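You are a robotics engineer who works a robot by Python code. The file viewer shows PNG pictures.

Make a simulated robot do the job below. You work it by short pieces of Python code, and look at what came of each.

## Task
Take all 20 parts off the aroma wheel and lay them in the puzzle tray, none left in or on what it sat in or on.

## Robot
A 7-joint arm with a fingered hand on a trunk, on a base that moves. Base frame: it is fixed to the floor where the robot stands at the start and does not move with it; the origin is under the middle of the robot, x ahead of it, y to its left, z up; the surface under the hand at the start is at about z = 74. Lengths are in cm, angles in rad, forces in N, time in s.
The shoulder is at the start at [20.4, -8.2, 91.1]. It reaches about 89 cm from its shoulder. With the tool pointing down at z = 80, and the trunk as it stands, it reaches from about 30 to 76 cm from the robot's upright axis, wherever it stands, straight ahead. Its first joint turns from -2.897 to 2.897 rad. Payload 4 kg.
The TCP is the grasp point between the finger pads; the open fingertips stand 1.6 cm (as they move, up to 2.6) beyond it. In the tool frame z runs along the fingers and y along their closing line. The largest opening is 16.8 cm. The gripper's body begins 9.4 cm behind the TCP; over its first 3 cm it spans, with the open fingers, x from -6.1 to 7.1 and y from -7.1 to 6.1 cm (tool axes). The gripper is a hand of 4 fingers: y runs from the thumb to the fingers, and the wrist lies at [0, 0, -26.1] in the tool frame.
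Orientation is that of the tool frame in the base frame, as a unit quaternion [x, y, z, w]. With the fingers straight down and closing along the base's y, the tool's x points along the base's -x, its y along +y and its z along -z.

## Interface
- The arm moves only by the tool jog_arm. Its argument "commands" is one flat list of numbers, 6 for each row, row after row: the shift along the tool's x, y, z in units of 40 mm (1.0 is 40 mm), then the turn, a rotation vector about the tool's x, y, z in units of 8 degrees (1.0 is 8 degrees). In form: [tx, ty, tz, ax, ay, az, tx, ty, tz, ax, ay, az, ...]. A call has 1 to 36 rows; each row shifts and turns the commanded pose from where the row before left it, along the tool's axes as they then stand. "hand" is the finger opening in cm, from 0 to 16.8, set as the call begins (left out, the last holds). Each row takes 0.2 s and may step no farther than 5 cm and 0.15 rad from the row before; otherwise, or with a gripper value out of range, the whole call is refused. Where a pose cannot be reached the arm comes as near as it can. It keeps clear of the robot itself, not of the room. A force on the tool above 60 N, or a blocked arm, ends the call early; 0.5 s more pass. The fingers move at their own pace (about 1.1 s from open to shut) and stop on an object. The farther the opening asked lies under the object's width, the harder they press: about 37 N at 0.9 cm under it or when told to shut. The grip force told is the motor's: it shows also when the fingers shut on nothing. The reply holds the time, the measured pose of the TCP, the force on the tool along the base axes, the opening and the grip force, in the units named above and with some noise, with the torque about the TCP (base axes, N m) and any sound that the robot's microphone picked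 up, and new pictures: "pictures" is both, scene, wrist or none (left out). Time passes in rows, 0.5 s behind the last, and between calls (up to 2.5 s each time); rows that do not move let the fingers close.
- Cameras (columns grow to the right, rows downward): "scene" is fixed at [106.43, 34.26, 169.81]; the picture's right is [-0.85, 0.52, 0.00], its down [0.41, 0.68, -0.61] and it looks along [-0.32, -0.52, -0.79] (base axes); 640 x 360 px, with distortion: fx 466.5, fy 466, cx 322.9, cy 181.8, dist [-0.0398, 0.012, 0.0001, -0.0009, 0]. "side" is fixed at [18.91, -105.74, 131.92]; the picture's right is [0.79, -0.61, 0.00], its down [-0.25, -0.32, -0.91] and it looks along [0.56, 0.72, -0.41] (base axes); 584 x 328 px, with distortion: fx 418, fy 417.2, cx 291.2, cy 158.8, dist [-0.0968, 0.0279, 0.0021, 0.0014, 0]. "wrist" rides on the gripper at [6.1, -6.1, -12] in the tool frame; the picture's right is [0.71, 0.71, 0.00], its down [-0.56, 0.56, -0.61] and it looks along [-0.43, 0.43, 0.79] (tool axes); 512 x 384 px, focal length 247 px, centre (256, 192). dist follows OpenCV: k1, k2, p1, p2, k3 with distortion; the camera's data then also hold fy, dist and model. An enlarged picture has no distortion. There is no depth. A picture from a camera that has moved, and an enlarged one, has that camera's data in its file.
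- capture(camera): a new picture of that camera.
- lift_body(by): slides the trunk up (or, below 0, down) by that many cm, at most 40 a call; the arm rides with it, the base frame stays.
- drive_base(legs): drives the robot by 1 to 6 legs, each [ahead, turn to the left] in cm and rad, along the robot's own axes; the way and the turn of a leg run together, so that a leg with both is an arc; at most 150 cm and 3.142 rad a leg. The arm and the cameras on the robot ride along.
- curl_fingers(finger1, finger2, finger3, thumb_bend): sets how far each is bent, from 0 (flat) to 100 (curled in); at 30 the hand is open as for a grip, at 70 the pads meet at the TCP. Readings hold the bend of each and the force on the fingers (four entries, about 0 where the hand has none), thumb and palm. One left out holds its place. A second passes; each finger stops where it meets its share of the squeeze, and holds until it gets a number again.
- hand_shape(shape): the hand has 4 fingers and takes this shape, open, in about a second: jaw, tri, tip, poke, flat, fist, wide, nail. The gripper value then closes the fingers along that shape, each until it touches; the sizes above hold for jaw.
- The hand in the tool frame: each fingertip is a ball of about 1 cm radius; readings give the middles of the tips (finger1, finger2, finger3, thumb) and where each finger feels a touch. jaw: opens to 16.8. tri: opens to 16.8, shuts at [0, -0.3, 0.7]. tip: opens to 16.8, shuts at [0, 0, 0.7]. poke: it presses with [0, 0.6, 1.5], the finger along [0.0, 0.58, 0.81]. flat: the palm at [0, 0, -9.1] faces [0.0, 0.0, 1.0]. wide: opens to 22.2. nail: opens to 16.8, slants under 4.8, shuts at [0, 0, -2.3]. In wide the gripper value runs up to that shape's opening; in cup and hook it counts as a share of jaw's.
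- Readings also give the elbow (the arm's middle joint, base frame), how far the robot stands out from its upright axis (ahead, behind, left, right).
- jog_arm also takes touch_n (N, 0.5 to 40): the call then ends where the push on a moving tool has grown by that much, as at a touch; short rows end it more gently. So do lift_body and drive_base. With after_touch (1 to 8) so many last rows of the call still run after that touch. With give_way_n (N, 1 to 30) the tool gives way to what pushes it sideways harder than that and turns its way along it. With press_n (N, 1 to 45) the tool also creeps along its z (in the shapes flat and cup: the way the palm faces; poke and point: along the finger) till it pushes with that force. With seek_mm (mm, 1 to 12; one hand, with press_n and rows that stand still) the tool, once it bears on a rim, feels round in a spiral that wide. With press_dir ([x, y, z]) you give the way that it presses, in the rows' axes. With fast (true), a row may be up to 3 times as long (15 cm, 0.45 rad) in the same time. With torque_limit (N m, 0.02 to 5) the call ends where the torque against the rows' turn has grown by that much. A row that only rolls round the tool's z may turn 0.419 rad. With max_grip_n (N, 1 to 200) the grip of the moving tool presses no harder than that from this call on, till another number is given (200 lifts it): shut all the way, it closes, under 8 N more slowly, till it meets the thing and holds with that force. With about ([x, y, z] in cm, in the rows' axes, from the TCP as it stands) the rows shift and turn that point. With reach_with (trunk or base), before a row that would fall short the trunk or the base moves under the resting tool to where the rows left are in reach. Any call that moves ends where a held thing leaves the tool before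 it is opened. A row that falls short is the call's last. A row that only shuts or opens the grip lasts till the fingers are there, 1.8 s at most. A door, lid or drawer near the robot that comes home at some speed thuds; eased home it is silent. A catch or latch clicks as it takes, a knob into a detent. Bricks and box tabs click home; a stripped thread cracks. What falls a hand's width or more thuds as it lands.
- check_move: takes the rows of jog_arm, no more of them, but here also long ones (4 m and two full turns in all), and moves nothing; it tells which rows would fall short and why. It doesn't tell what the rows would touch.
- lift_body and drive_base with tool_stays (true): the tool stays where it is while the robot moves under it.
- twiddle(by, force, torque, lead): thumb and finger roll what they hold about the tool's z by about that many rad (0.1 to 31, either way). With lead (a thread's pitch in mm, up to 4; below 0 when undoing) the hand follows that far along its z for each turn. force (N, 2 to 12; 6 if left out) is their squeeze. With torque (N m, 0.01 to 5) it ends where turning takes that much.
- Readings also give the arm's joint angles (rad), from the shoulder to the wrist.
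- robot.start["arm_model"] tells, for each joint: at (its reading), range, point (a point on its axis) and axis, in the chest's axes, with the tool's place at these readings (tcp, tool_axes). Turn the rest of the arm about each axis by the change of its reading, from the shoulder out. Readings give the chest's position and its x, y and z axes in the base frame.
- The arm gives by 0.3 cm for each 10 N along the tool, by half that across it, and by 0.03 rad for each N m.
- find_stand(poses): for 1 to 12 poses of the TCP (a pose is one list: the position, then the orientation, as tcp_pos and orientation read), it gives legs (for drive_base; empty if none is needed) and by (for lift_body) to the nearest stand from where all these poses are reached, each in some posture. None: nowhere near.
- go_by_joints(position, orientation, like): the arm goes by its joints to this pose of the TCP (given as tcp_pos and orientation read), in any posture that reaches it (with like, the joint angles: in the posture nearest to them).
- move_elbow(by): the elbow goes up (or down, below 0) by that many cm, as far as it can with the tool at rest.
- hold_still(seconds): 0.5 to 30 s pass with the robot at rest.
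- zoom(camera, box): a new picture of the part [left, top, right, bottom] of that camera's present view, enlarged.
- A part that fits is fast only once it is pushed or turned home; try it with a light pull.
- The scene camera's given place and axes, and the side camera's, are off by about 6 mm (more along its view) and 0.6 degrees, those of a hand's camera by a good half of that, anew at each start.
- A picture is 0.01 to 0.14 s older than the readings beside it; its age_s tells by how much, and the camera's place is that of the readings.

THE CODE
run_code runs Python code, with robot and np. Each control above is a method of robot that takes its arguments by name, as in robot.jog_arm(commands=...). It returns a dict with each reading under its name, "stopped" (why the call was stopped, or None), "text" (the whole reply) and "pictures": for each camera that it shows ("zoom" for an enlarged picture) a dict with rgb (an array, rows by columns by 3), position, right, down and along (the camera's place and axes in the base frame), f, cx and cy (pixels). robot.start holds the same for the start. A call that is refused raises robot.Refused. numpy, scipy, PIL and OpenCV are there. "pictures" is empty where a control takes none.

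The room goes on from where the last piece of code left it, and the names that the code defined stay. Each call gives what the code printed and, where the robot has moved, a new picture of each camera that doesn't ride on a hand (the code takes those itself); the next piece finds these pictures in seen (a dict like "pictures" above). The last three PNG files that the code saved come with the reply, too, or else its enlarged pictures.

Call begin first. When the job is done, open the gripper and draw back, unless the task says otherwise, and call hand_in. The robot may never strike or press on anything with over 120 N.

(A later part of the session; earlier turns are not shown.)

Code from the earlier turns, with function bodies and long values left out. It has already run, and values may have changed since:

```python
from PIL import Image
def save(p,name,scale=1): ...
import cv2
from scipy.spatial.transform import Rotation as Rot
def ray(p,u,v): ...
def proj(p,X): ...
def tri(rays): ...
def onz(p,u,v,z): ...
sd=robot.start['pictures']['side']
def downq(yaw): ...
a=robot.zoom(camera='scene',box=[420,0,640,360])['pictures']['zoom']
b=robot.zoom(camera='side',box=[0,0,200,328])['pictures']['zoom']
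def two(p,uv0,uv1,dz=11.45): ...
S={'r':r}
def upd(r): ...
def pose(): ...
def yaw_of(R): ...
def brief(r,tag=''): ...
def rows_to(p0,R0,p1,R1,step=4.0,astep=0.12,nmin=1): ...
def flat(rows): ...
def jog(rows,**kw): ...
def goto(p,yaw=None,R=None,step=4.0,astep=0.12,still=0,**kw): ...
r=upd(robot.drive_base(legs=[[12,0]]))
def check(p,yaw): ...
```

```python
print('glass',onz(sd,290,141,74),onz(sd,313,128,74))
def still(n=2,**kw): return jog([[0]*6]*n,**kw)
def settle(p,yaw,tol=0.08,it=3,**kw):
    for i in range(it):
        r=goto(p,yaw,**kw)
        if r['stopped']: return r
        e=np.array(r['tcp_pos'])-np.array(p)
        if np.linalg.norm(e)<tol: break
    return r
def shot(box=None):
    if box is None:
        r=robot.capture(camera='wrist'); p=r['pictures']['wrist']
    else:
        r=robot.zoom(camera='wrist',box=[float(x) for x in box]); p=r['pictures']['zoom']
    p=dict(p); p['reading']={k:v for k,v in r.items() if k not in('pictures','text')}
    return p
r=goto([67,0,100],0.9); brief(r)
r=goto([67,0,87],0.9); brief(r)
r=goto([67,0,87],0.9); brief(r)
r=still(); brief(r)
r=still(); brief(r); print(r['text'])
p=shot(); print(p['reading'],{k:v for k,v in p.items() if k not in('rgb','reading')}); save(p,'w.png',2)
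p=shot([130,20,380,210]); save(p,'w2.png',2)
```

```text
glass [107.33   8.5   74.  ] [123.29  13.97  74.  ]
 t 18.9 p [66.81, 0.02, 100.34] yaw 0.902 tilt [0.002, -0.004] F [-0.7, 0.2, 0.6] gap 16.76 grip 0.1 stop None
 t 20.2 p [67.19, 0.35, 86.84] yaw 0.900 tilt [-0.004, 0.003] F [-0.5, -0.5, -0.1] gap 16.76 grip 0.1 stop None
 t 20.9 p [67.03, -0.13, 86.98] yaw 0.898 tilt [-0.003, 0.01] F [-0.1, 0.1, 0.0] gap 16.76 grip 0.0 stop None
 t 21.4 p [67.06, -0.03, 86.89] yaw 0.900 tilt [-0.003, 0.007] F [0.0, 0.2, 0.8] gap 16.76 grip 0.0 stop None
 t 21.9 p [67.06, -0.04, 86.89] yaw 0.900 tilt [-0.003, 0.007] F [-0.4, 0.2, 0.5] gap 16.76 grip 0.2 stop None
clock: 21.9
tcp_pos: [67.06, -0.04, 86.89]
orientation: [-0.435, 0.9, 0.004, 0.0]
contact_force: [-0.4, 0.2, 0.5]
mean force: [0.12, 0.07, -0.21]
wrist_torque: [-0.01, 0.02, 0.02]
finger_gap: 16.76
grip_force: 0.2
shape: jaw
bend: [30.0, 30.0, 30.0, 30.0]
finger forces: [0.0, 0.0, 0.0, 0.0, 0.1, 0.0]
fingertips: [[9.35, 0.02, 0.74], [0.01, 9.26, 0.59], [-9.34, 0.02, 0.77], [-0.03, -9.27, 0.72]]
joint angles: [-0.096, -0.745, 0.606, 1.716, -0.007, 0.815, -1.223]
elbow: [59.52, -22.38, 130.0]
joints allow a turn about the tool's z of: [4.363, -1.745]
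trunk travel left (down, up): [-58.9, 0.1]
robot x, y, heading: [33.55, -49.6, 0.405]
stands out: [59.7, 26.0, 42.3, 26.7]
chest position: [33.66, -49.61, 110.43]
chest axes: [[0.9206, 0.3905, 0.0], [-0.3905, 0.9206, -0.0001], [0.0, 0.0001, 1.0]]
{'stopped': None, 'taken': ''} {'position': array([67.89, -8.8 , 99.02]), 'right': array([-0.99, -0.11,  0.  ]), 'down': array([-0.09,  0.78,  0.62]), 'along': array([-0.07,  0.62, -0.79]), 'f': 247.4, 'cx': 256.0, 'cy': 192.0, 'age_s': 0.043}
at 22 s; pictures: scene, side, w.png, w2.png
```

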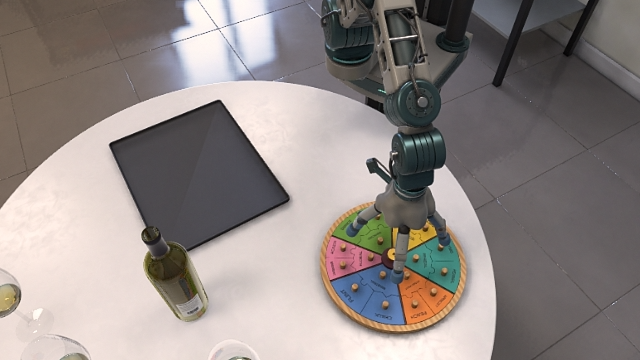

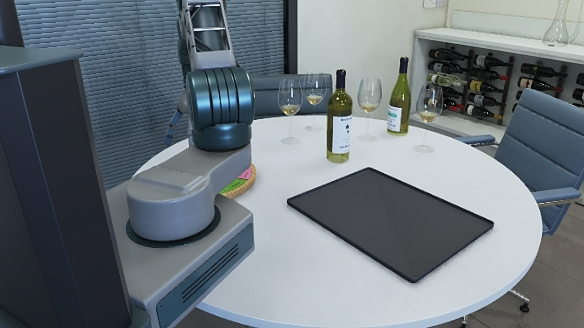

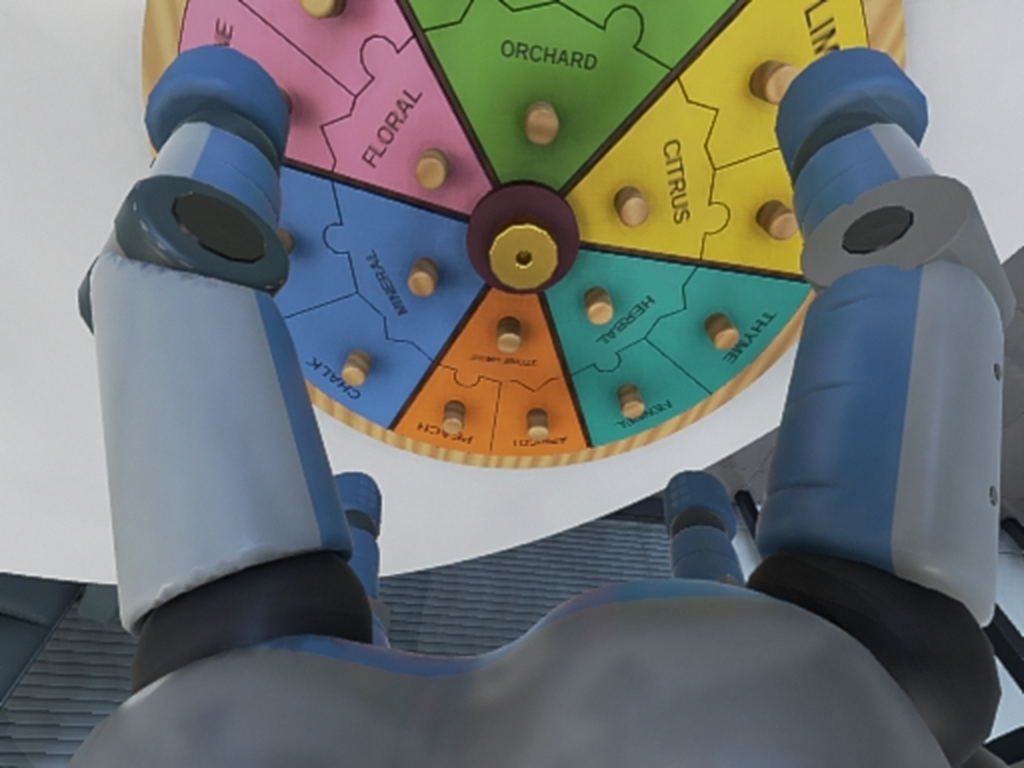

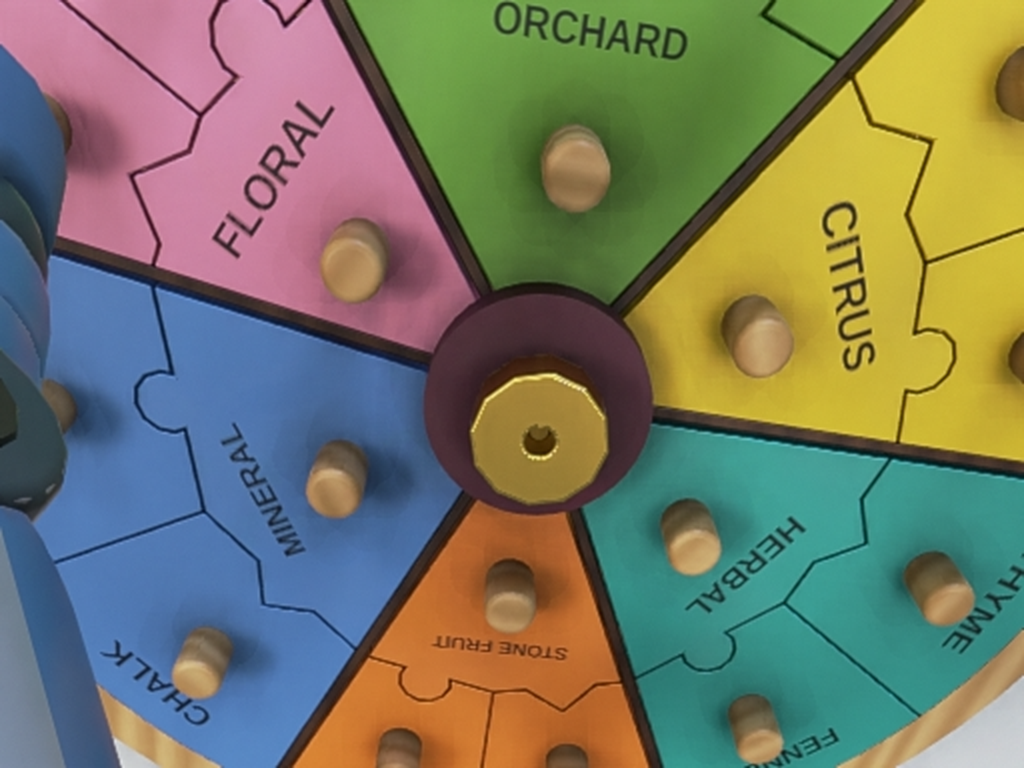

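```python
views=[]
def camtool(p):
    return np.array([p['right'],p['down'],p['along']]).T
for yaw,z in [(0.9,97),(2.3,97),(2.3,87),(1.6,87),(0.9,87),(0.1,87),(-0.7,87),(-0.7,97),(-1.5,87),(-2.3,87),(-2.3,97)]:
    off=downq(yaw).apply([1,-1,0])*(1.5 if z<90 else 0.5)
    r=goto(np.array([67,0,z])+off,yaw,still=2)
    r=still(3)
    brief(r)
    box=[128,0,384,192] if z<90 else [150,0,380,172]
    p=shot(box); p['tcp']=np.array(r['tcp_pos']); p['q']=np.array(r['orientation'])
    f=shot(); p['full']=f
    views.append(p)
    Rr=Rot.from_quat(r['orientation'])
    print('   cam in tool',Rr.inv().apply(p['position']-p['tcp']),Rr.inv().apply(f['position']-p['tcp']),np.round(Rr.inv().apply(p['along']),4).tolist())
M=np.zeros((384*3,512*4,3),np.uint8)
for i,p in enumerate(views): M[384*(i//4):384*(i//4+1),512*(i%4):512*(i%4+1)]=p['rgb']
Image.fromarray(M).save('m.png')
```

```text
t 23.9 p [66.8, -0.75, 97.09] yaw 0.898 tilt [0.001, -0.002] F [0.2, -0.5, 0.7] gap 16.76 grip 0.1 stop None
   cam in tool [  6.27  -6.05 -12.06] [  6.27  -6.05 -12.06] [-0.4353, 0.4343, 0.7885]
 t 27.5 p [67.67, -0.23, 96.7] yaw 2.299 tilt [0.002, -0.005] F [0.5, -0.6, -0.1] gap 16.76 grip 0.1 stop None
   cam in tool [  6.05  -6.22 -12.27] [  6.05  -6.22 -12.27] [-0.4341, 0.4355, 0.7886]
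 t 29.3 p [69.07, -0.08, 87.23] yaw 2.295 tilt [0.005, -0.002] F [-0.4, 0.4, -0.3] gap 16.76 grip 0.1 stop None
   cam in tool [  6.22  -6.02 -12.22] [  6.22  -6.02 -12.22] [-0.434, 0.4375, 0.7876]
 t 31.8 p [68.68, -1.44, 86.88] yaw 1.608 tilt [-0.007, 0.01] F [-0.5, 0.2, 0.6] gap 16.76 grip 0.1 stop None
   cam in tool [  6.19  -6.02 -12.13] [  6.19  -6.02 -12.13] [-0.4331, 0.4326, 0.7907]
 t 34.3 p [67.34, -1.98, 87.09] yaw 0.902 tilt [0.007, -0.005] F [-0.3, 0.8, -0.5] gap 16.76 grip 0.0 stop None
   cam in tool [  6.27  -5.95 -12.13] [  6.27  -5.95 -12.13] [-0.434, 0.4338, 0.7896]
 t 36.9 p [65.61, -1.77, 86.96] yaw 0.096 tilt [-0.004, -0.002] F [0.2, -0.1, 0.0] gap 16.76 grip 0.1 stop None
   cam in tool [  6.25  -5.92 -12.18] [  6.25  -5.92 -12.18] [-0.4352, 0.4357, 0.7878]
 t 39.5 p [64.86, -0.2, 87.13] yaw -0.700 tilt [0.003, 0.001] F [0.0, -0.4, -0.3] gap 16.76 grip 0.0 stop None
   cam in tool [  6.16  -6.13 -12.  ] [  6.16  -6.13 -12.  ] [-0.4351, 0.4318, 0.7901]
 t 41.3 p [66.37, -0.09, 96.96] yaw -0.700 tilt [0.003, 0.001] F [-0.3, -0.3, 0.6] gap 16.76 grip 0.1 stop None
   cam in tool [  6.18  -6.33 -12.07] [  6.18  -6.33 -12.07] [-0.4336, 0.4335, 0.7899]
 t 44.2 p [65.21, 1.66, 86.88] yaw -1.499 tilt [-0.003, -0.0] F [-0.6, 0.9, 0.2] gap 16.76 grip 0.1 stop None
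   cam in tool [  6.07  -6.25 -12.06] [  6.07  -6.25 -12.06] [-0.4352, 0.4338, 0.7889]
 t 46.8 p [66.91, 1.88, 87.29] yaw -2.298 tilt [-0.0, -0.004] F [-0.3, -1.2, -0.3] gap 16.76 grip 0.0 stop None
   cam in tool [  6.23  -6.14 -11.97] [  6.23  -6.14 -11.97] [-0.4332, 0.4309, 0.7915]
 t 48.7 p [67.09, 0.65, 97.03] yaw -2.299 tilt [-0.001, 0.002] F [-0.2, -0.3, 0.2] gap 16.76 grip 0.1 stop None
   cam in tool [  6.07  -6.11 -11.98] [  6.07  -6.11 -11.98] [-0.4331, 0.4345, 0.7897]
at 49 s; pictures: scene, side
```

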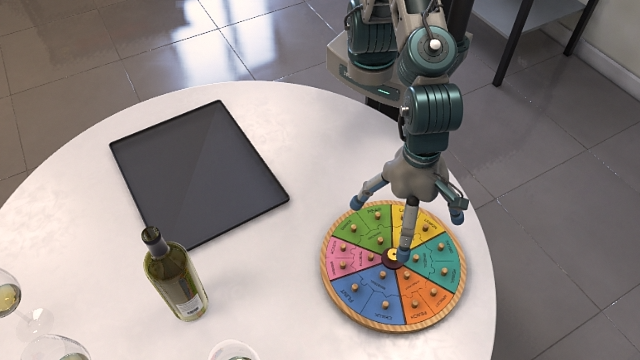

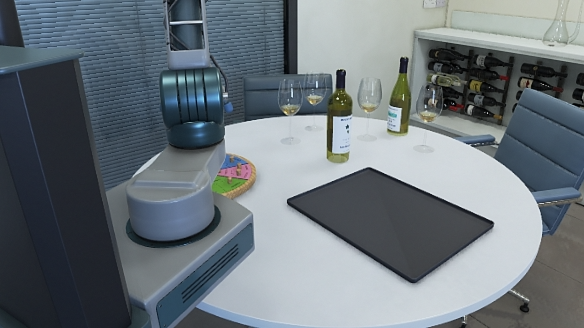

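```python
from scipy.optimize import least_squares
CAL={'w':np.zeros(3),'t':np.zeros(3)}
def corr(p,w=None,t=None):
    w=CAL['w'] if w is None else w; t=CAL['t'] if t is None else t
    C=camtool(p); U,_,Vt=np.linalg.svd(C); C=U@Vt
    C2=C@Rot.from_rotvec(w).as_matrix()
    q=dict(p); q['position']=np.array(p['position'])+C@t
    q['right'],q['down'],q['along']=C2.T
    return q
def rectify(p,cx,cy,half,z,ppc=30):
    n=int(2*half*ppc)
    # picture: x to the right, y up
    g=(np.arange(n)+0.5)/ppc-half
    X,Y=np.meshgrid(cx+g,cy-g)
    uv=proj(p,np.c_[X.ravel(),Y.ravel(),np.full(X.size,z)]).reshape(n,n,2).astype(np.float32)-0.5
    return cv2.remap(p['rgb'],uv[...,0],uv[...,1],cv2.INTER_CUBIC)
def r2w(u,v,cx,cy,half,ppc=30): return cx+(u+0.5)/ppc-half, cy-((v+0.5)/ppc-half)
rs=[rectify(p,67,0,15,76.15,20) for p in views]
M=np.zeros((600*3,600*4,3),np.uint8)
for i,im in enumerate(rs): M[600*(i//4):600*(i//4+1),600*(i%4):600*(i%4+1)]=im
Image.fromarray(M).resize((1800,1350)).save('m.png')
```

```text
at 49 s; pictures: m.png
```

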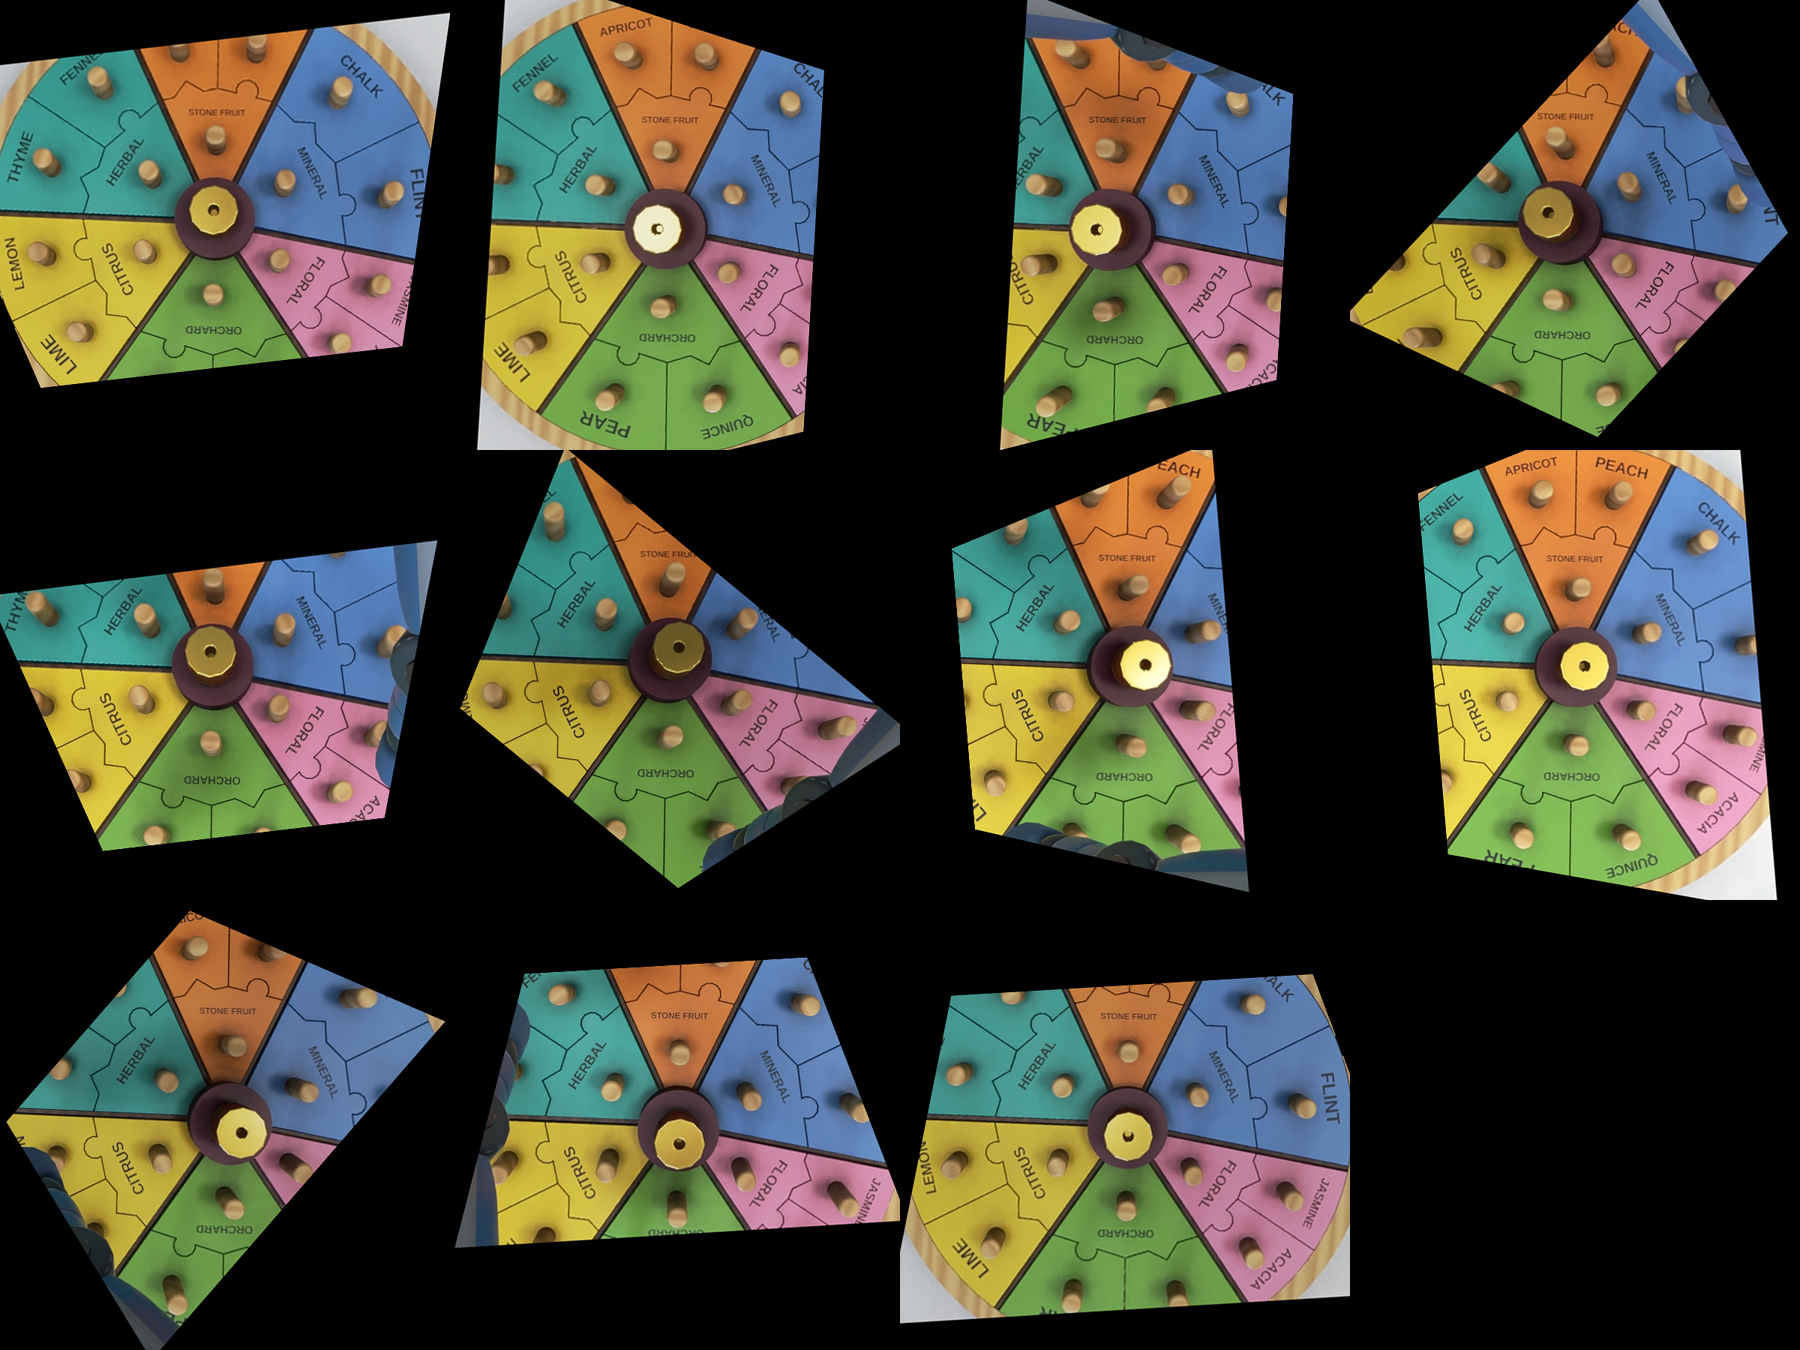

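```python
ppc=30;half=15
rs=[rectify(p,67,0,half,76.15,ppc) for p in views]
gs=[cv2.cvtColor(x,cv2.COLOR_RGB2GRAY).astype(np.float32) for x in rs]
hp=[g-cv2.GaussianBlur(g,(0,0),5) for g in gs]
# feature spots picked in view 0/1 (mosaic scale 15 px/cm)
feat0=[(218,112),(247,90),(130,118),(125,165),(88,185),(82,250),(125,280),(100,305),(214,330),(175,348),(245,352),(312,322),(305,280),(348,205),(312,170),(300,118),(345,282),(185,88),(362,75),(18,155),(12,262),(60,355)]
feat=[(67+u/15-15,15-v/15) for u,v in feat0]
obs=[]
for j,(x,y) in enumerate(feat):
    u=int((x-67+half)*ppc); v=int((half-y)*ppc); h=28
    if min(u,v)<h+20 or max(u,v)>900-h-20: continue
    T=hp[0][v-h:v+h+1,u-h:u+h+1]
    for i in range(len(views)):
        W=hp[i][v-h-20:v+h+21,u-h-20:u+h+21]
        if (gs[i][v-h:v+h+1,u-h:u+h+1]==0).mean()>0.02: continue
        m=cv2.matchTemplate(W,T,cv2.TM_CCOEFF_NORMED)
        _,mx,_,(a_,b_)=cv2.minMaxLoc(m)
        if mx<0.7 or a_ in(0,40) or b_ in (0,40): continue
        da=0.5*(m[b_,a_-1]-m[b_,a_+1])/(m[b_,a_-1]-2*mx+m[b_,a_+1]); db=0.5*(m[b_-1,a_]-m[b_+1,a_])/(m[b_-1,a_]-2*mx+m[b_+1,a_])
        X,Y=r2w(u+a_-20+da,v+b_-20+db,67,0,half,ppc)
        obs.append((i,j,*proj(views[i],[X,Y,76.15])[0]))
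print(len(obs))
def res(x,vs):
    cs=[corr(p,x[:3],x[3:6]) for p in vs]
    pts=np.array([onz(cs[i],u,v,x[6])[:2] for i,j,u,v in obs]); js=np.array([o[1] for o in obs])
    out=pts.copy()
    for j in set(js): out[js==j]-=pts[js==j].mean(0)
    return np.r_[out.ravel(),x[:3]/0.006*0.03,x[3:6]/0.35*0.03]
sol=least_squares(res,np.r_[np.zeros(6),76.15],args=(views,),loss='soft_l1',f_scale=0.05)
print(np.degrees(sol.x[:3]),sol.x[3:]); e=res(sol.x,views)[:-6].reshape(-1,2); print('rms',e.std(0), 'before',res(np.r_[np.zeros(6),76.15],views)[:-6].std())
ii=np.array([o[0] for o in obs])
for i in range(len(views)): print(i,(ii==i).sum(),np.round(e[ii==i].mean(0),3).tolist(),np.round(e[ii==i].std(0),3).tolist())
J=sol.jac; print('sd',np.sqrt(np.diag(np.linalg.inv(J.T@J)))*0.03)
```

```text
106
[-0.14 -0.74  1.49] [-0.3  -0.13 -0.04 76.52]
rms [0.04 0.05] before 0.2828151760648904
0 19 [-0.006, 0.003] [0.011, 0.008]
1 18 [0.014, -0.007] [0.013, 0.013]
2 12 [-0.031, 0.016] [0.025, 0.029]
3 13 [0.04, -0.003] [0.013, 0.024]
4 12 [0.003, -0.04] [0.009, 0.009]
5 12 [-0.065, 0.113] [0.015, 0.014]
6 5 [0.067, -0.112] [0.006, 0.013]
7 15 [0.008, -0.026] [0.012, 0.01]
code12:32: RuntimeWarning: Mean of empty slice.
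  for i in range(len(views)): print(i,(ii==i).sum(),np.round(e[ii==i].mean(0),3).tolist(),np.round(e[ii==i].std(0),3).tolist())
numpy/_core/_methods.py:136: RuntimeWarning: invalid value encountered in divide
  ret = um.true_divide(
numpy/_core/_methods.py:222: RuntimeWarning: Degrees of freedom <= 0 for slice
  ret = _var(a, axis=axis, dtype=dtype, out=out, ddof=ddof,
numpy/_core/_methods.py:180: RuntimeWarning: invalid value encountered in divide
  arrmean = um.true_divide(arrmean, div, out=arrmean,
numpy/_core/_methods.py:211: RuntimeWarning: invalid value encountered in divide
  ret = um.true_divide(
8 0 [nan, nan] [nan, nan]
9 0 [nan, nan] [nan, nan]
10 0 [nan, nan] [nan, nan]
sd [0.   0.01 0.01 0.13 0.2  0.25 0.31]
at 49 s; pictures: none, as the robot has not moved
```

```python
def match_all(vs,zp,ref=0,sr=40):
    cs=[corr(p) for p in vs]
    rs=[rectify(p,67,0,17,zp,ppc) for p in cs]
    gs=[cv2.cvtColor(x,cv2.COLOR_RGB2GRAY).astype(np.float32) for x in rs]
    hp=[g-cv2.GaussianBlur(g,(0,0),5) for g in gs]
    obs=[]
    for j,(x,y) in enumerate(feat):
        u=int((x-67+17)*ppc); v=int((17-y)*ppc); h=28
        if min(u,v)<h+sr or max(u,v)>1020-h-sr-1: continue
        T=hp[ref][v-h:v+h+1,u-h:u+h+1]
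        for i in range(len(vs)):
            W=hp[i][v-h-sr:v+h+sr+1,u-h-sr:u+h+sr+1]
            m=cv2.matchTemplate(W,T,cv2.TM_CCOEFF_NORMED)
            _,mx,_,(a_,b_)=cv2.minMaxLoc(m)
            if mx<0.72 or a_ in(0,2*sr) or b_ in (0,2*sr): continue
            uu,vv=u+a_-sr,v+b_-sr
            if (gs[i][vv-h:vv+h+1,uu-h:uu+h+1]==0).mean()>0.01: continue
            da=0.5*(m[b_,a_-1]-m[b_,a_+1])/(m[b_,a_-1]-2*mx+m[b_,a_+1]); db=0.5*(m[b_-1,a_]-m[b_+1,a_])/(m[b_-1,a_]-2*mx+m[b_+1,a_])
            X,Y=r2w(uu+da,vv+db,67,0,17,ppc)
            obs.append((i,j,*proj(cs[i],[X,Y,zp])[0]))
    return obs
obs=match_all(views,76.15); print(len(obs))
ii=np.array([o[0] for o in obs])
e0=res(np.r_[np.zeros(6),76.15],views)[:-6].reshape(-1,2)
sol=least_squares(res,np.r_[np.zeros(6),76.15],args=(views,),loss='soft_l1',f_scale=0.05)
print(np.degrees(sol.x[:3]),sol.x[3:]); e=res(sol.x,views)[:-6].reshape(-1,2); print('rms',e.std(0))
for i in range(len(views)): print(i,(ii==i).sum(),np.round(e0[ii==i].mean(0),2).tolist(),np.round(e[ii==i].mean(0),3).tolist(),np.round(e[ii==i].std(0),3).tolist())
J=sol.jac; print('sd',(np.sqrt(np.diag(np.linalg.inv(J.T@J)))*0.03).round(4).tolist())
```

```text
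160
[0.07 0.06 0.43] [-0.51  0.09 -0.12 76.65]
rms [0.06 0.06]
0 21 [-0.31, 0.06] [0.007, 0.0] [0.012, 0.013]
1 17 [-0.12, -0.42] [0.02, -0.017] [0.015, 0.018]
2 12 [-0.23, -0.46] [-0.06, -0.025] [0.028, 0.035]
3 13 [-0.4, -0.21] [0.006, -0.011] [0.017, 0.019]
4 12 [-0.43, 0.08] [-0.019, -0.016] [0.013, 0.015]
5 12 [-0.24, 0.52] [-0.051, 0.153] [0.016, 0.016]
6 13 [0.31, 0.31] [0.133, -0.091] [0.015, 0.011]
7 17 [0.17, 0.3] [0.025, -0.039] [0.013, 0.014]
8 13 [0.33, 0.15] [-0.112, -0.005] [0.013, 0.02]
9 14 [0.46, -0.13] [-0.002, 0.069] [0.018, 0.019]
10 16 [0.44, -0.15] [0.02, 0.001] [0.014, 0.02]
sd [0.001, 0.004, 0.0041, 0.0772, 0.1871, 0.2428, 0.3026]
at 49 s; pictures: none, as the robot has not moved
```

```python
CAL['w']=sol.x[:3].copy(); CAL['t']=sol.x[3:6].copy(); ZP=sol.x[6]
from PIL import ImageDraw
NOMC=np.array([[0.7071,0.7071,0],[-0.5578,0.5578,-0.6146],[-0.4346,0.4346,0.7888]]).T
NOMP=np.array([6.17,-6.11,-12.1])
def tool_from_cam(p):
    C=camtool(p); U,_,Vt=np.linalg.svd(C@NOMC.T); Rm=U@Vt
    return np.array(p['position'])-Rm@NOMP,Rot.from_matrix(Rm)
def overlay(p,pts,scale=2,rad=None,col=(255,0,0)):
    im=Image.fromarray(p['rgb']).resize((p['rgb'].shape[1]*scale,p['rgb'].shape[0]*scale),Image.LANCZOS); d=ImageDraw.Draw(im)
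    q=corr(p) if 'reading' in p else p
    for k,X in enumerate(pts):
        u,v=proj(q,X)[0]*scale
        d.line([u-5,v,u+5,v],fill=col);d.line([u,v-5,u,v+5],fill=col)
        if rad:
            rr=(rad[k] if hasattr(rad,'__len__') else rad)*q['f']/((np.array(X)-q['position'])@q['along'])*scale
            d.ellipse([u-rr,v-rr,u+rr,v+rr],outline=col)
    return im
more=[]
for (x,y),yaw in [((60,-5),-0.7),((60,7),-0.7),((72,6),0.9),((72,-6),0.9),((67,-8),0.9)]:
    r=goto([x,y,96],yaw,still=3)
    p=shot([150,0,380,172]); p['tcp']=np.array(r['tcp_pos']); p['q']=np.array(r['orientation']); more.append(p)
r=goto([67,-3,90],0.9,hand=3.0,still=4); print(r['text'])
p=shot([156,110,356,260]); tp,tR=tool_from_cam(p); print(tp)
overlay(p,[tp+tR.apply(t) for t in r['fingertips']]+[tp],rad=[1,1,1,1,0.1]).save('w.png')
save(shot(),'w2.png',2)
```

```text
clock: 61.5
tcp_pos: [66.68, -3.11, 90.06]
orientation: [-0.433, 0.902, 0.0, 0.0]
contact_force: [0.2, -0.3, 0.2]
mean force: [-0.14, 0.04, -0.03]
wrist_torque: [-0.01, -0.03, -0.02]
finger_gap: 5.06
grip_force: 0.1
shape: jaw
bend: [56.0, 56.0, 56.0, 59.0]
finger forces: [0.1, 0.0, 0.0, 0.0, 0.0, 0.0]
fingertips: [[3.87, 0.05, 0.64], [0.04, 3.87, 0.68], [-3.74, -0.03, 0.71], [0.0, -3.32, 0.69]]
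joint angles: [-0.059, -0.777, 0.468, 1.822, 0.002, 0.852, -1.229]
elbow: [58.83, -25.52, 131.99]
joints allow a turn about the tool's z of: [4.538, -1.745]
trunk travel left (down, up): [-58.9, 0.1]
robot x, y, heading: [33.55, -49.6, 0.405]
stands out: [56.5, 26.0, 37.7, 26.7]
chest position: [33.69, -49.66, 110.43]
chest axes: [[0.9206, 0.3905, 0.0], [-0.3905, 0.9206, -0.0001], [0.0, 0.0001, 1.0]]
[66.75 -3.04 89.97]
at 62 s; pictures: scene, side, w.png, w2.png
```

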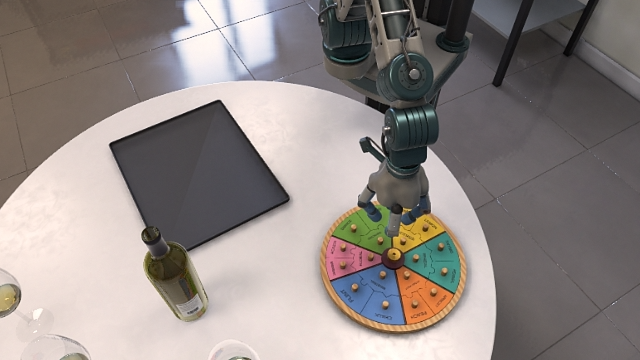

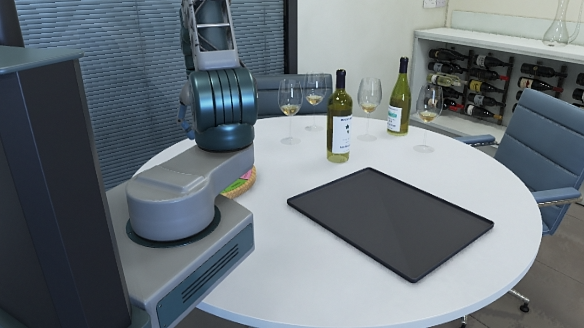

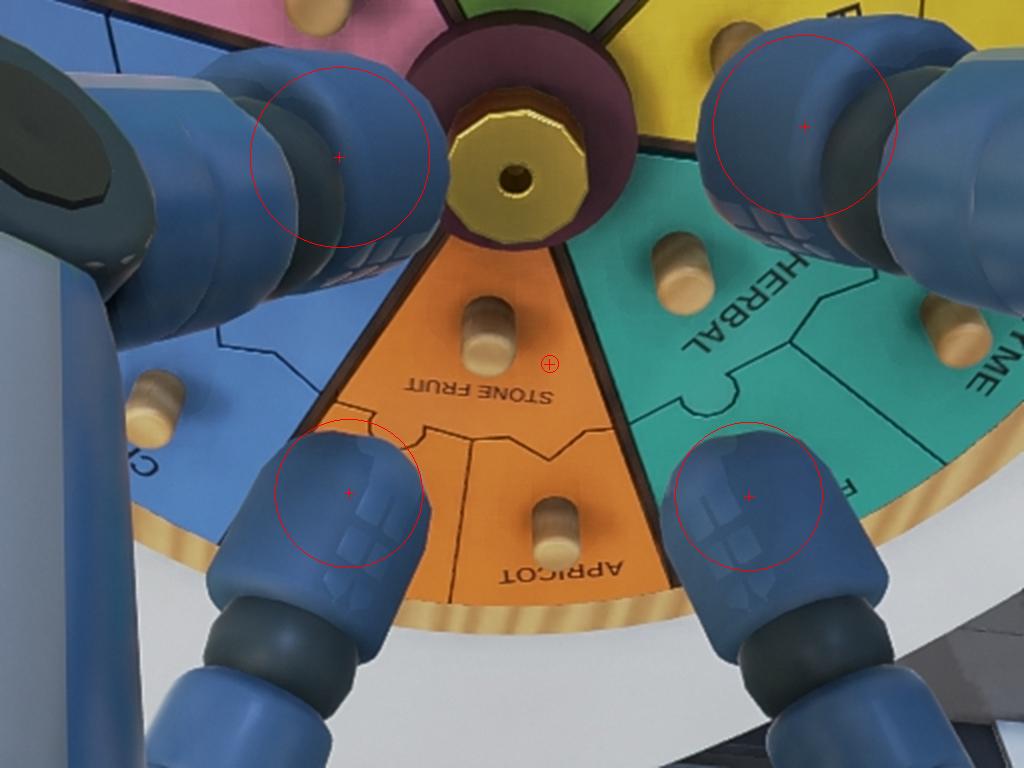

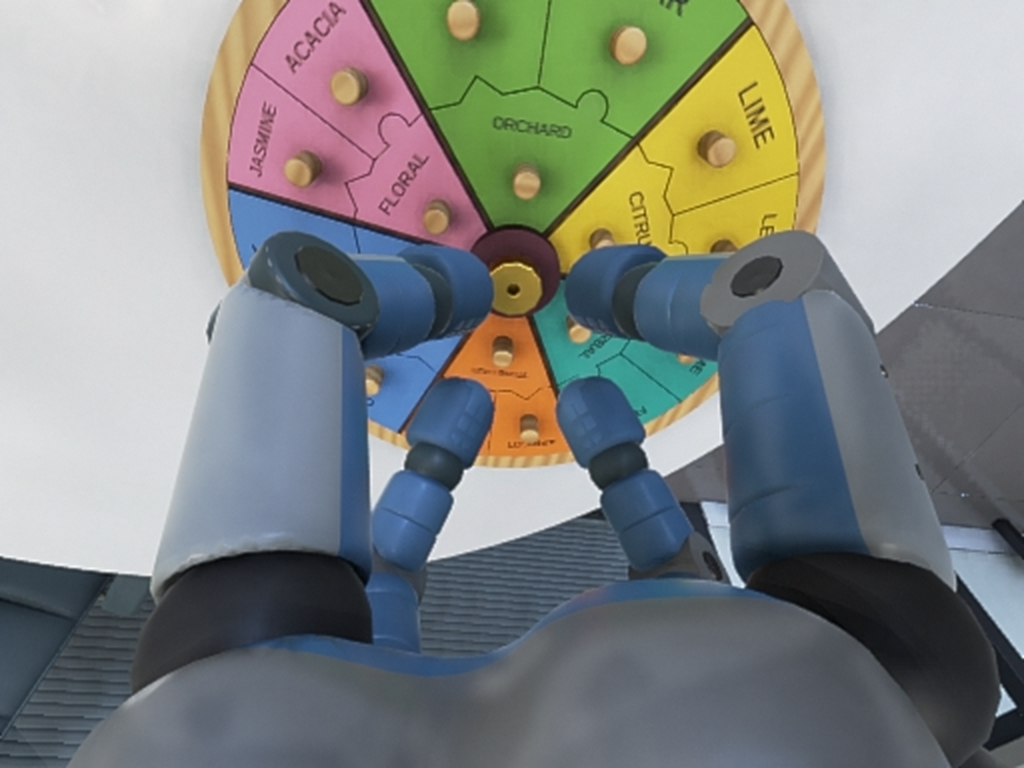

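```python
r=still(4); print(r['finger_gap'],r['fingertips'],r['bend'])
r=still(4,hand=2.4); print(r['finger_gap'],r['fingertips'],r['bend'])
r=still(4); print(r['finger_gap'],r['fingertips'],r['bend'])
p=shot([196,140,326,238]); tp,tR=tool_from_cam(p); print(tp)
overlay(p,[tp+tR.apply(t) for t in r['fingertips']]+[tp],rad=[1,1,1,1,0.1]).save('w.png')
allv=views+more
# per-view shift so that all agree on the plane
def plane_imgs(vs,z,half=17,ppc=30): return [rectify(p,67,0,half,z,ppc) for p in vs]
cs=[corr(p) for p in allv]
def hpf(im):
    g=cv2.cvtColor(im,cv2.COLOR_RGB2GRAY).astype(np.float32); m=cv2.erode((g>0).astype(np.uint8),np.ones((25,25)))
    return (g-cv2.GaussianBlur(g,(0,0),4))*m
for it in range(3):
    H=[hpf(x) for x in plane_imgs(cs,ZP)]
    ref=np.mean([cv2.GaussianBlur(h,(0,0),1.5) for h in H],0); sh=[]
    for h in H:
        m=cv2.matchTemplate(ref,h[12:-12,12:-12],cv2.TM_CCORR); _,mx,_,(a_,b_)=cv2.minMaxLoc(m)
        da=0.5*(m[b_,a_-1]-m[b_,a_+1])/(m[b_,a_-1]-2*mx+m[b_,a_+1]); db=0.5*(m[b_-1,a_]-m[b_+1,a_])/(m[b_-1,a_]-2*mx+m[b_+1,a_])
        sh.append([(a_+da-12)/30,-(b_+db-12)/30,0])
    sh=np.array(sh); sh-=sh.mean(0); print(np.abs(sh).max())
    for c_,s_ in zip(cs,sh): c_['position']=c_['position']+s_
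def mosaic(z):
    I=np.array(plane_imgs(cs,z)).astype(np.float32); m=(I.sum(-1)>0)
    m=np.array([cv2.erode(x.astype(np.uint8),np.ones((7,7))) for x in m])>0
    I[~m]=np.nan
    import warnings
    with warnings.catch_warnings():
        warnings.simplefilter('ignore'); return np.nan_to_num(np.nanmedian(I,0)).astype(np.uint8)
mo=mosaic(ZP); Image.fromarray(mo).save('mo.png')
mt=mosaic(ZP+1.6); Image.fromarray(mt).save('mt.png')
```

```text
3.0 [[2.37, 0.01, 0.61], [0.04, 2.37, 0.56], [-2.39, 0.05, 0.62], [0.0, -2.39, 0.71]] [63.0, 63.0, 63.0, 63.0]
2.33 [[2.1, 0.02, 0.54], [0.04, 2.09, 0.55], [-2.17, 0.02, 0.62], [-0.06, -2.13, 0.7]] [65.0, 65.0, 65.0, 65.0]
2.33 [[2.1, 0.02, 0.54], [0.04, 2.09, 0.55], [-2.17, 0.02, 0.62], [-0.06, -2.13, 0.7]] [65.0, 65.0, 65.0, 65.0]
[66.75 -3.05 89.97]
0.17574999570206273
0.012289492358831922
0.001761309347500628
at 65 s; pictures: scene, side, w.png, mo.png, mt.png
```

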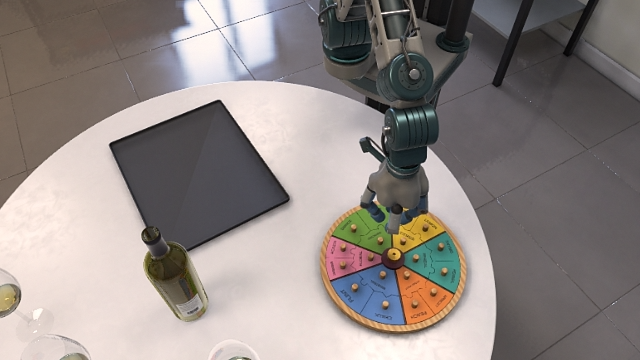

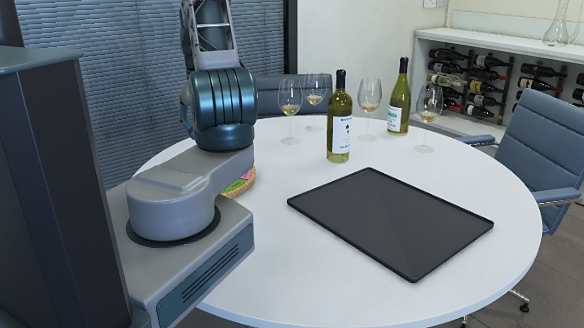

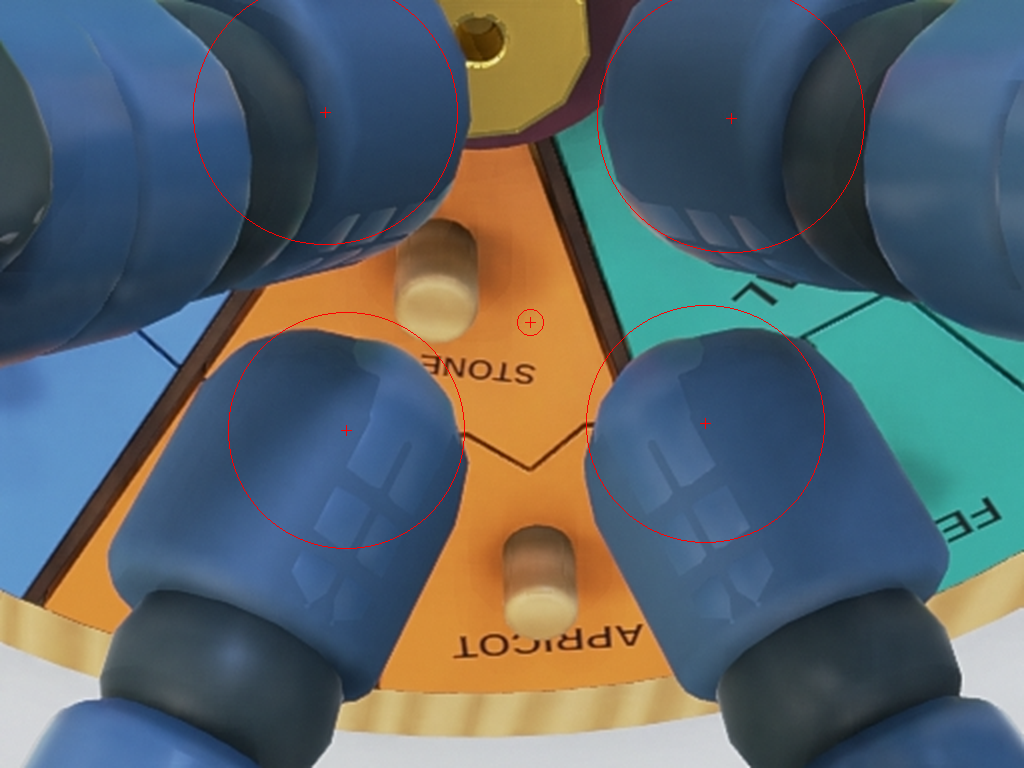

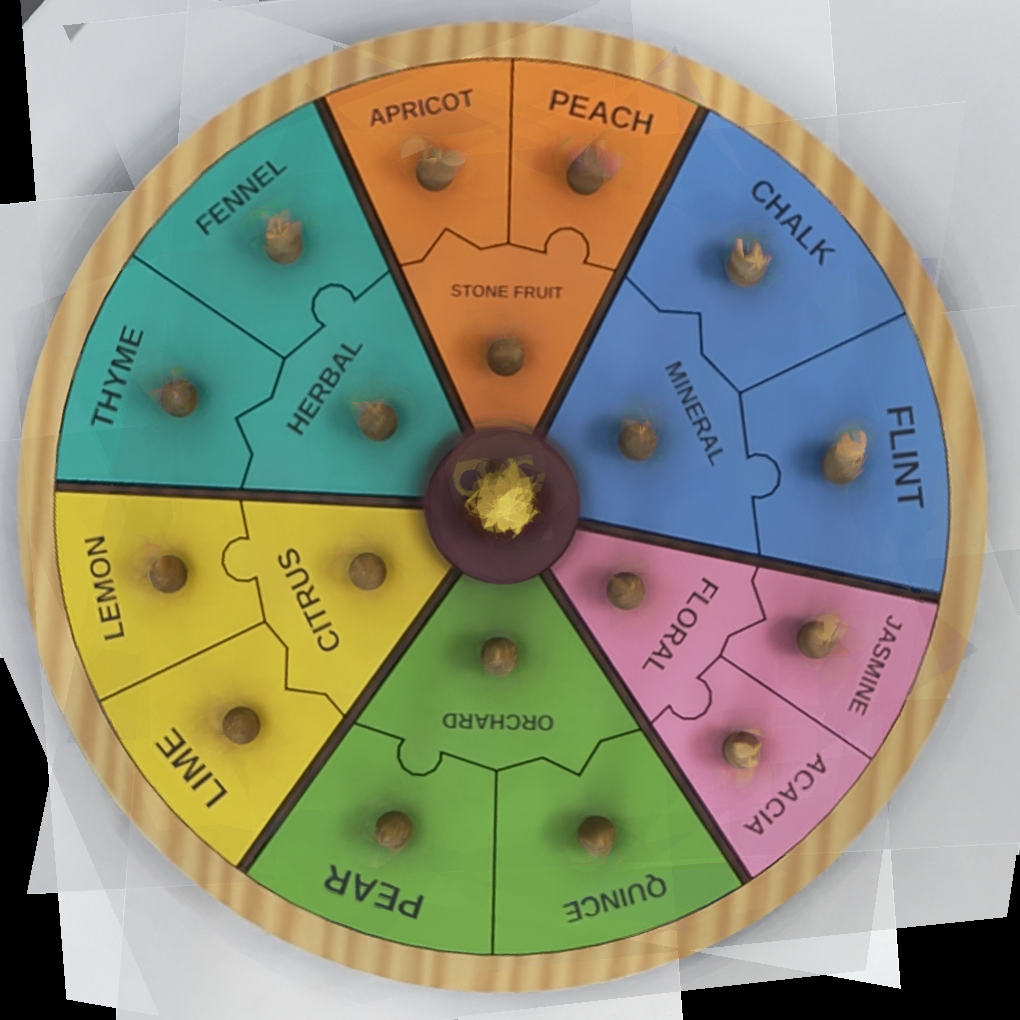

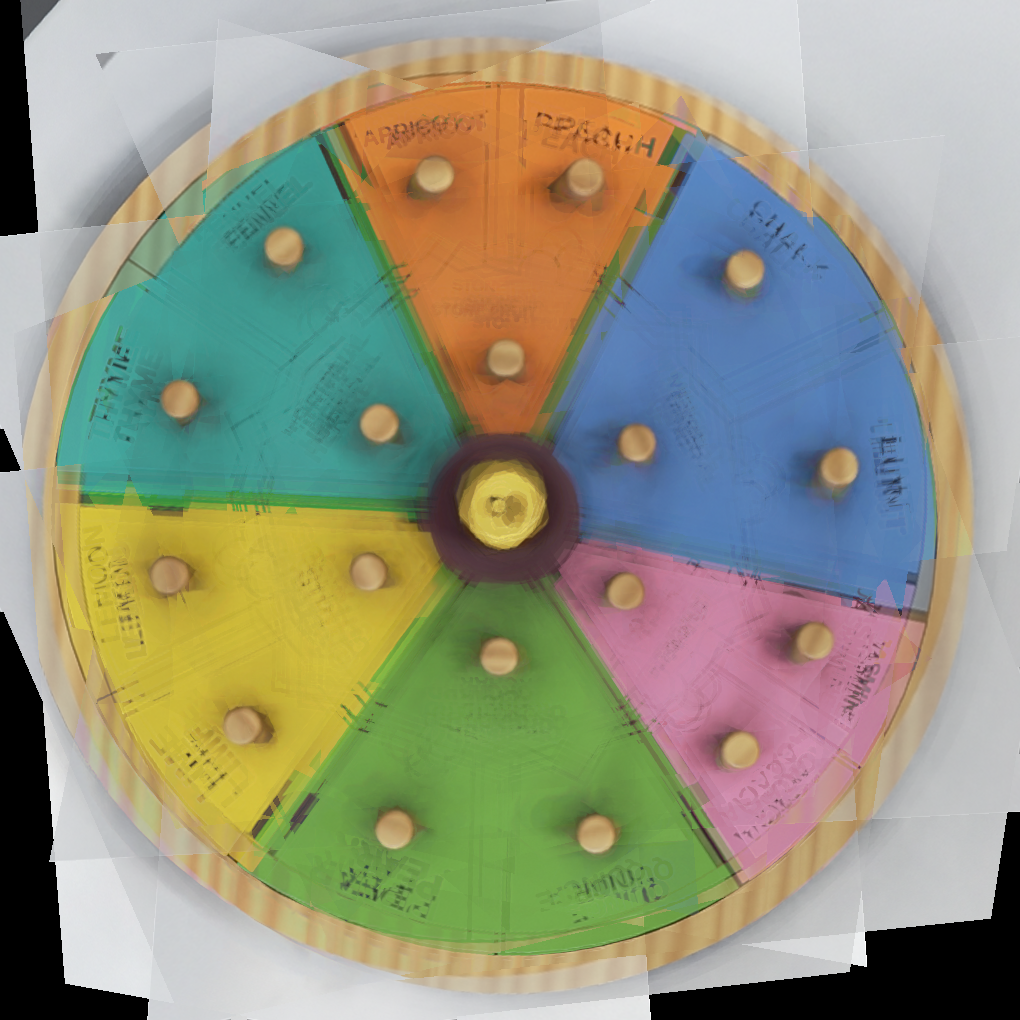

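```python
pk={'APRICOT':(435,173),'PEACH':(585,176),'STONE':(505,357.5),'FENNEL':(283.5,245.5),'THYME':(179.5,398.5),'HERBAL':(378.5,422.5),'LEMON':(168.5,574.5),'LIME':(242,725),'CITRUS':(367.5,571.5),'PEAR':(394,829),'QUINCE':(596,833),'ORCHARD':(499,656),'ACACIA':(740.5,749),'JASMINE':(815,640.5),'FLORAL':(625,590.5),'FLINT':(839.5,465.5),'CHALK':(745.5,268),'MINERAL':(637,441)}
def m2w(u,v): return np.array([50+(u+0.5)/30,17-(v+0.5)/30])
PEG={k:m2w(*v) for k,v in pk.items()}
inner=['STONE','HERBAL','CITRUS','ORCHARD','FLORAL','MINERAL']
def circfit(P):
    P=np.array(P);A=np.c_[2*P,np.ones(len(P))];c=np.linalg.lstsq(A,(P**2).sum(1),rcond=None)[0];return c[:2],np.sqrt(c[2]+c[0]**2+c[1]**2)
print(circfit([PEG[k] for k in inner]),circfit([PEG[k] for k in PEG if k not in inner]))
HUB=circfit([PEG[k] for k in PEG if k not in inner])[0]
tiles=[]
for dz in [0.4,0.6,0.8,1.0,2.1,2.3,2.5,2.7]:
    I=np.array([rectify(p,HUB[0],HUB[1],3.2,ZP+dz,60) for p in cs[:11]]).astype(np.float32).mean(0).astype(np.uint8)
    cv2.putText(I,str(dz),(5,25),0,0.8,(255,255,255),2); tiles.append(I)
Image.fromarray(np.vstack([np.hstack(tiles[:4]),np.hstack(tiles[4:])])).save('m.png')
r=goto([*PEG['PEAR'],82],0.9,hand=3.0,still=2); brief(r)
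r=goto([*PEG['PEAR'],79.5],0.9,still=2); brief(r)
r=goto([*PEG['PEAR'],79.5],0.9,still=2); brief(r)
p=shot([156,110,356,260]); tp,tR=tool_from_cam(p); print(tp,PEG['PEAR'])
overlay(p,[[*PEG['PEAR'],ZP+1.6],[*PEG['PEAR'],ZP],[*PEG['ORCHARD'],ZP+1.6]],rad=0.62).save('w.png')
```

```text
(array([66.75,  0.1 ]), np.float64(4.979458638462498)) (array([66.75,  0.11]), np.float64(11.340836330152356))
 t 66.1 p [63.25, -10.48, 82.02] yaw 0.905 tilt [0.0, 0.0] F [0.0, 0.0, -0.2] gap 3.01 grip 0.1 stop None
 t 66.9 p [63.1, -10.77, 79.47] yaw 0.893 tilt [0.003, -0.001] F [-0.9, -0.3, -0.2] gap 3.01 grip 0.0 stop None
 t 67.6 p [63.24, -10.62, 79.51] yaw 0.902 tilt [-0.007, 0.001] F [0.2, -0.6, 0.9] gap 3.01 grip 0.1 stop None
[ 63.19 -10.63  79.54] [ 63.15 -10.65]
at 68 s; pictures: scene, side, m.png, w.png
```

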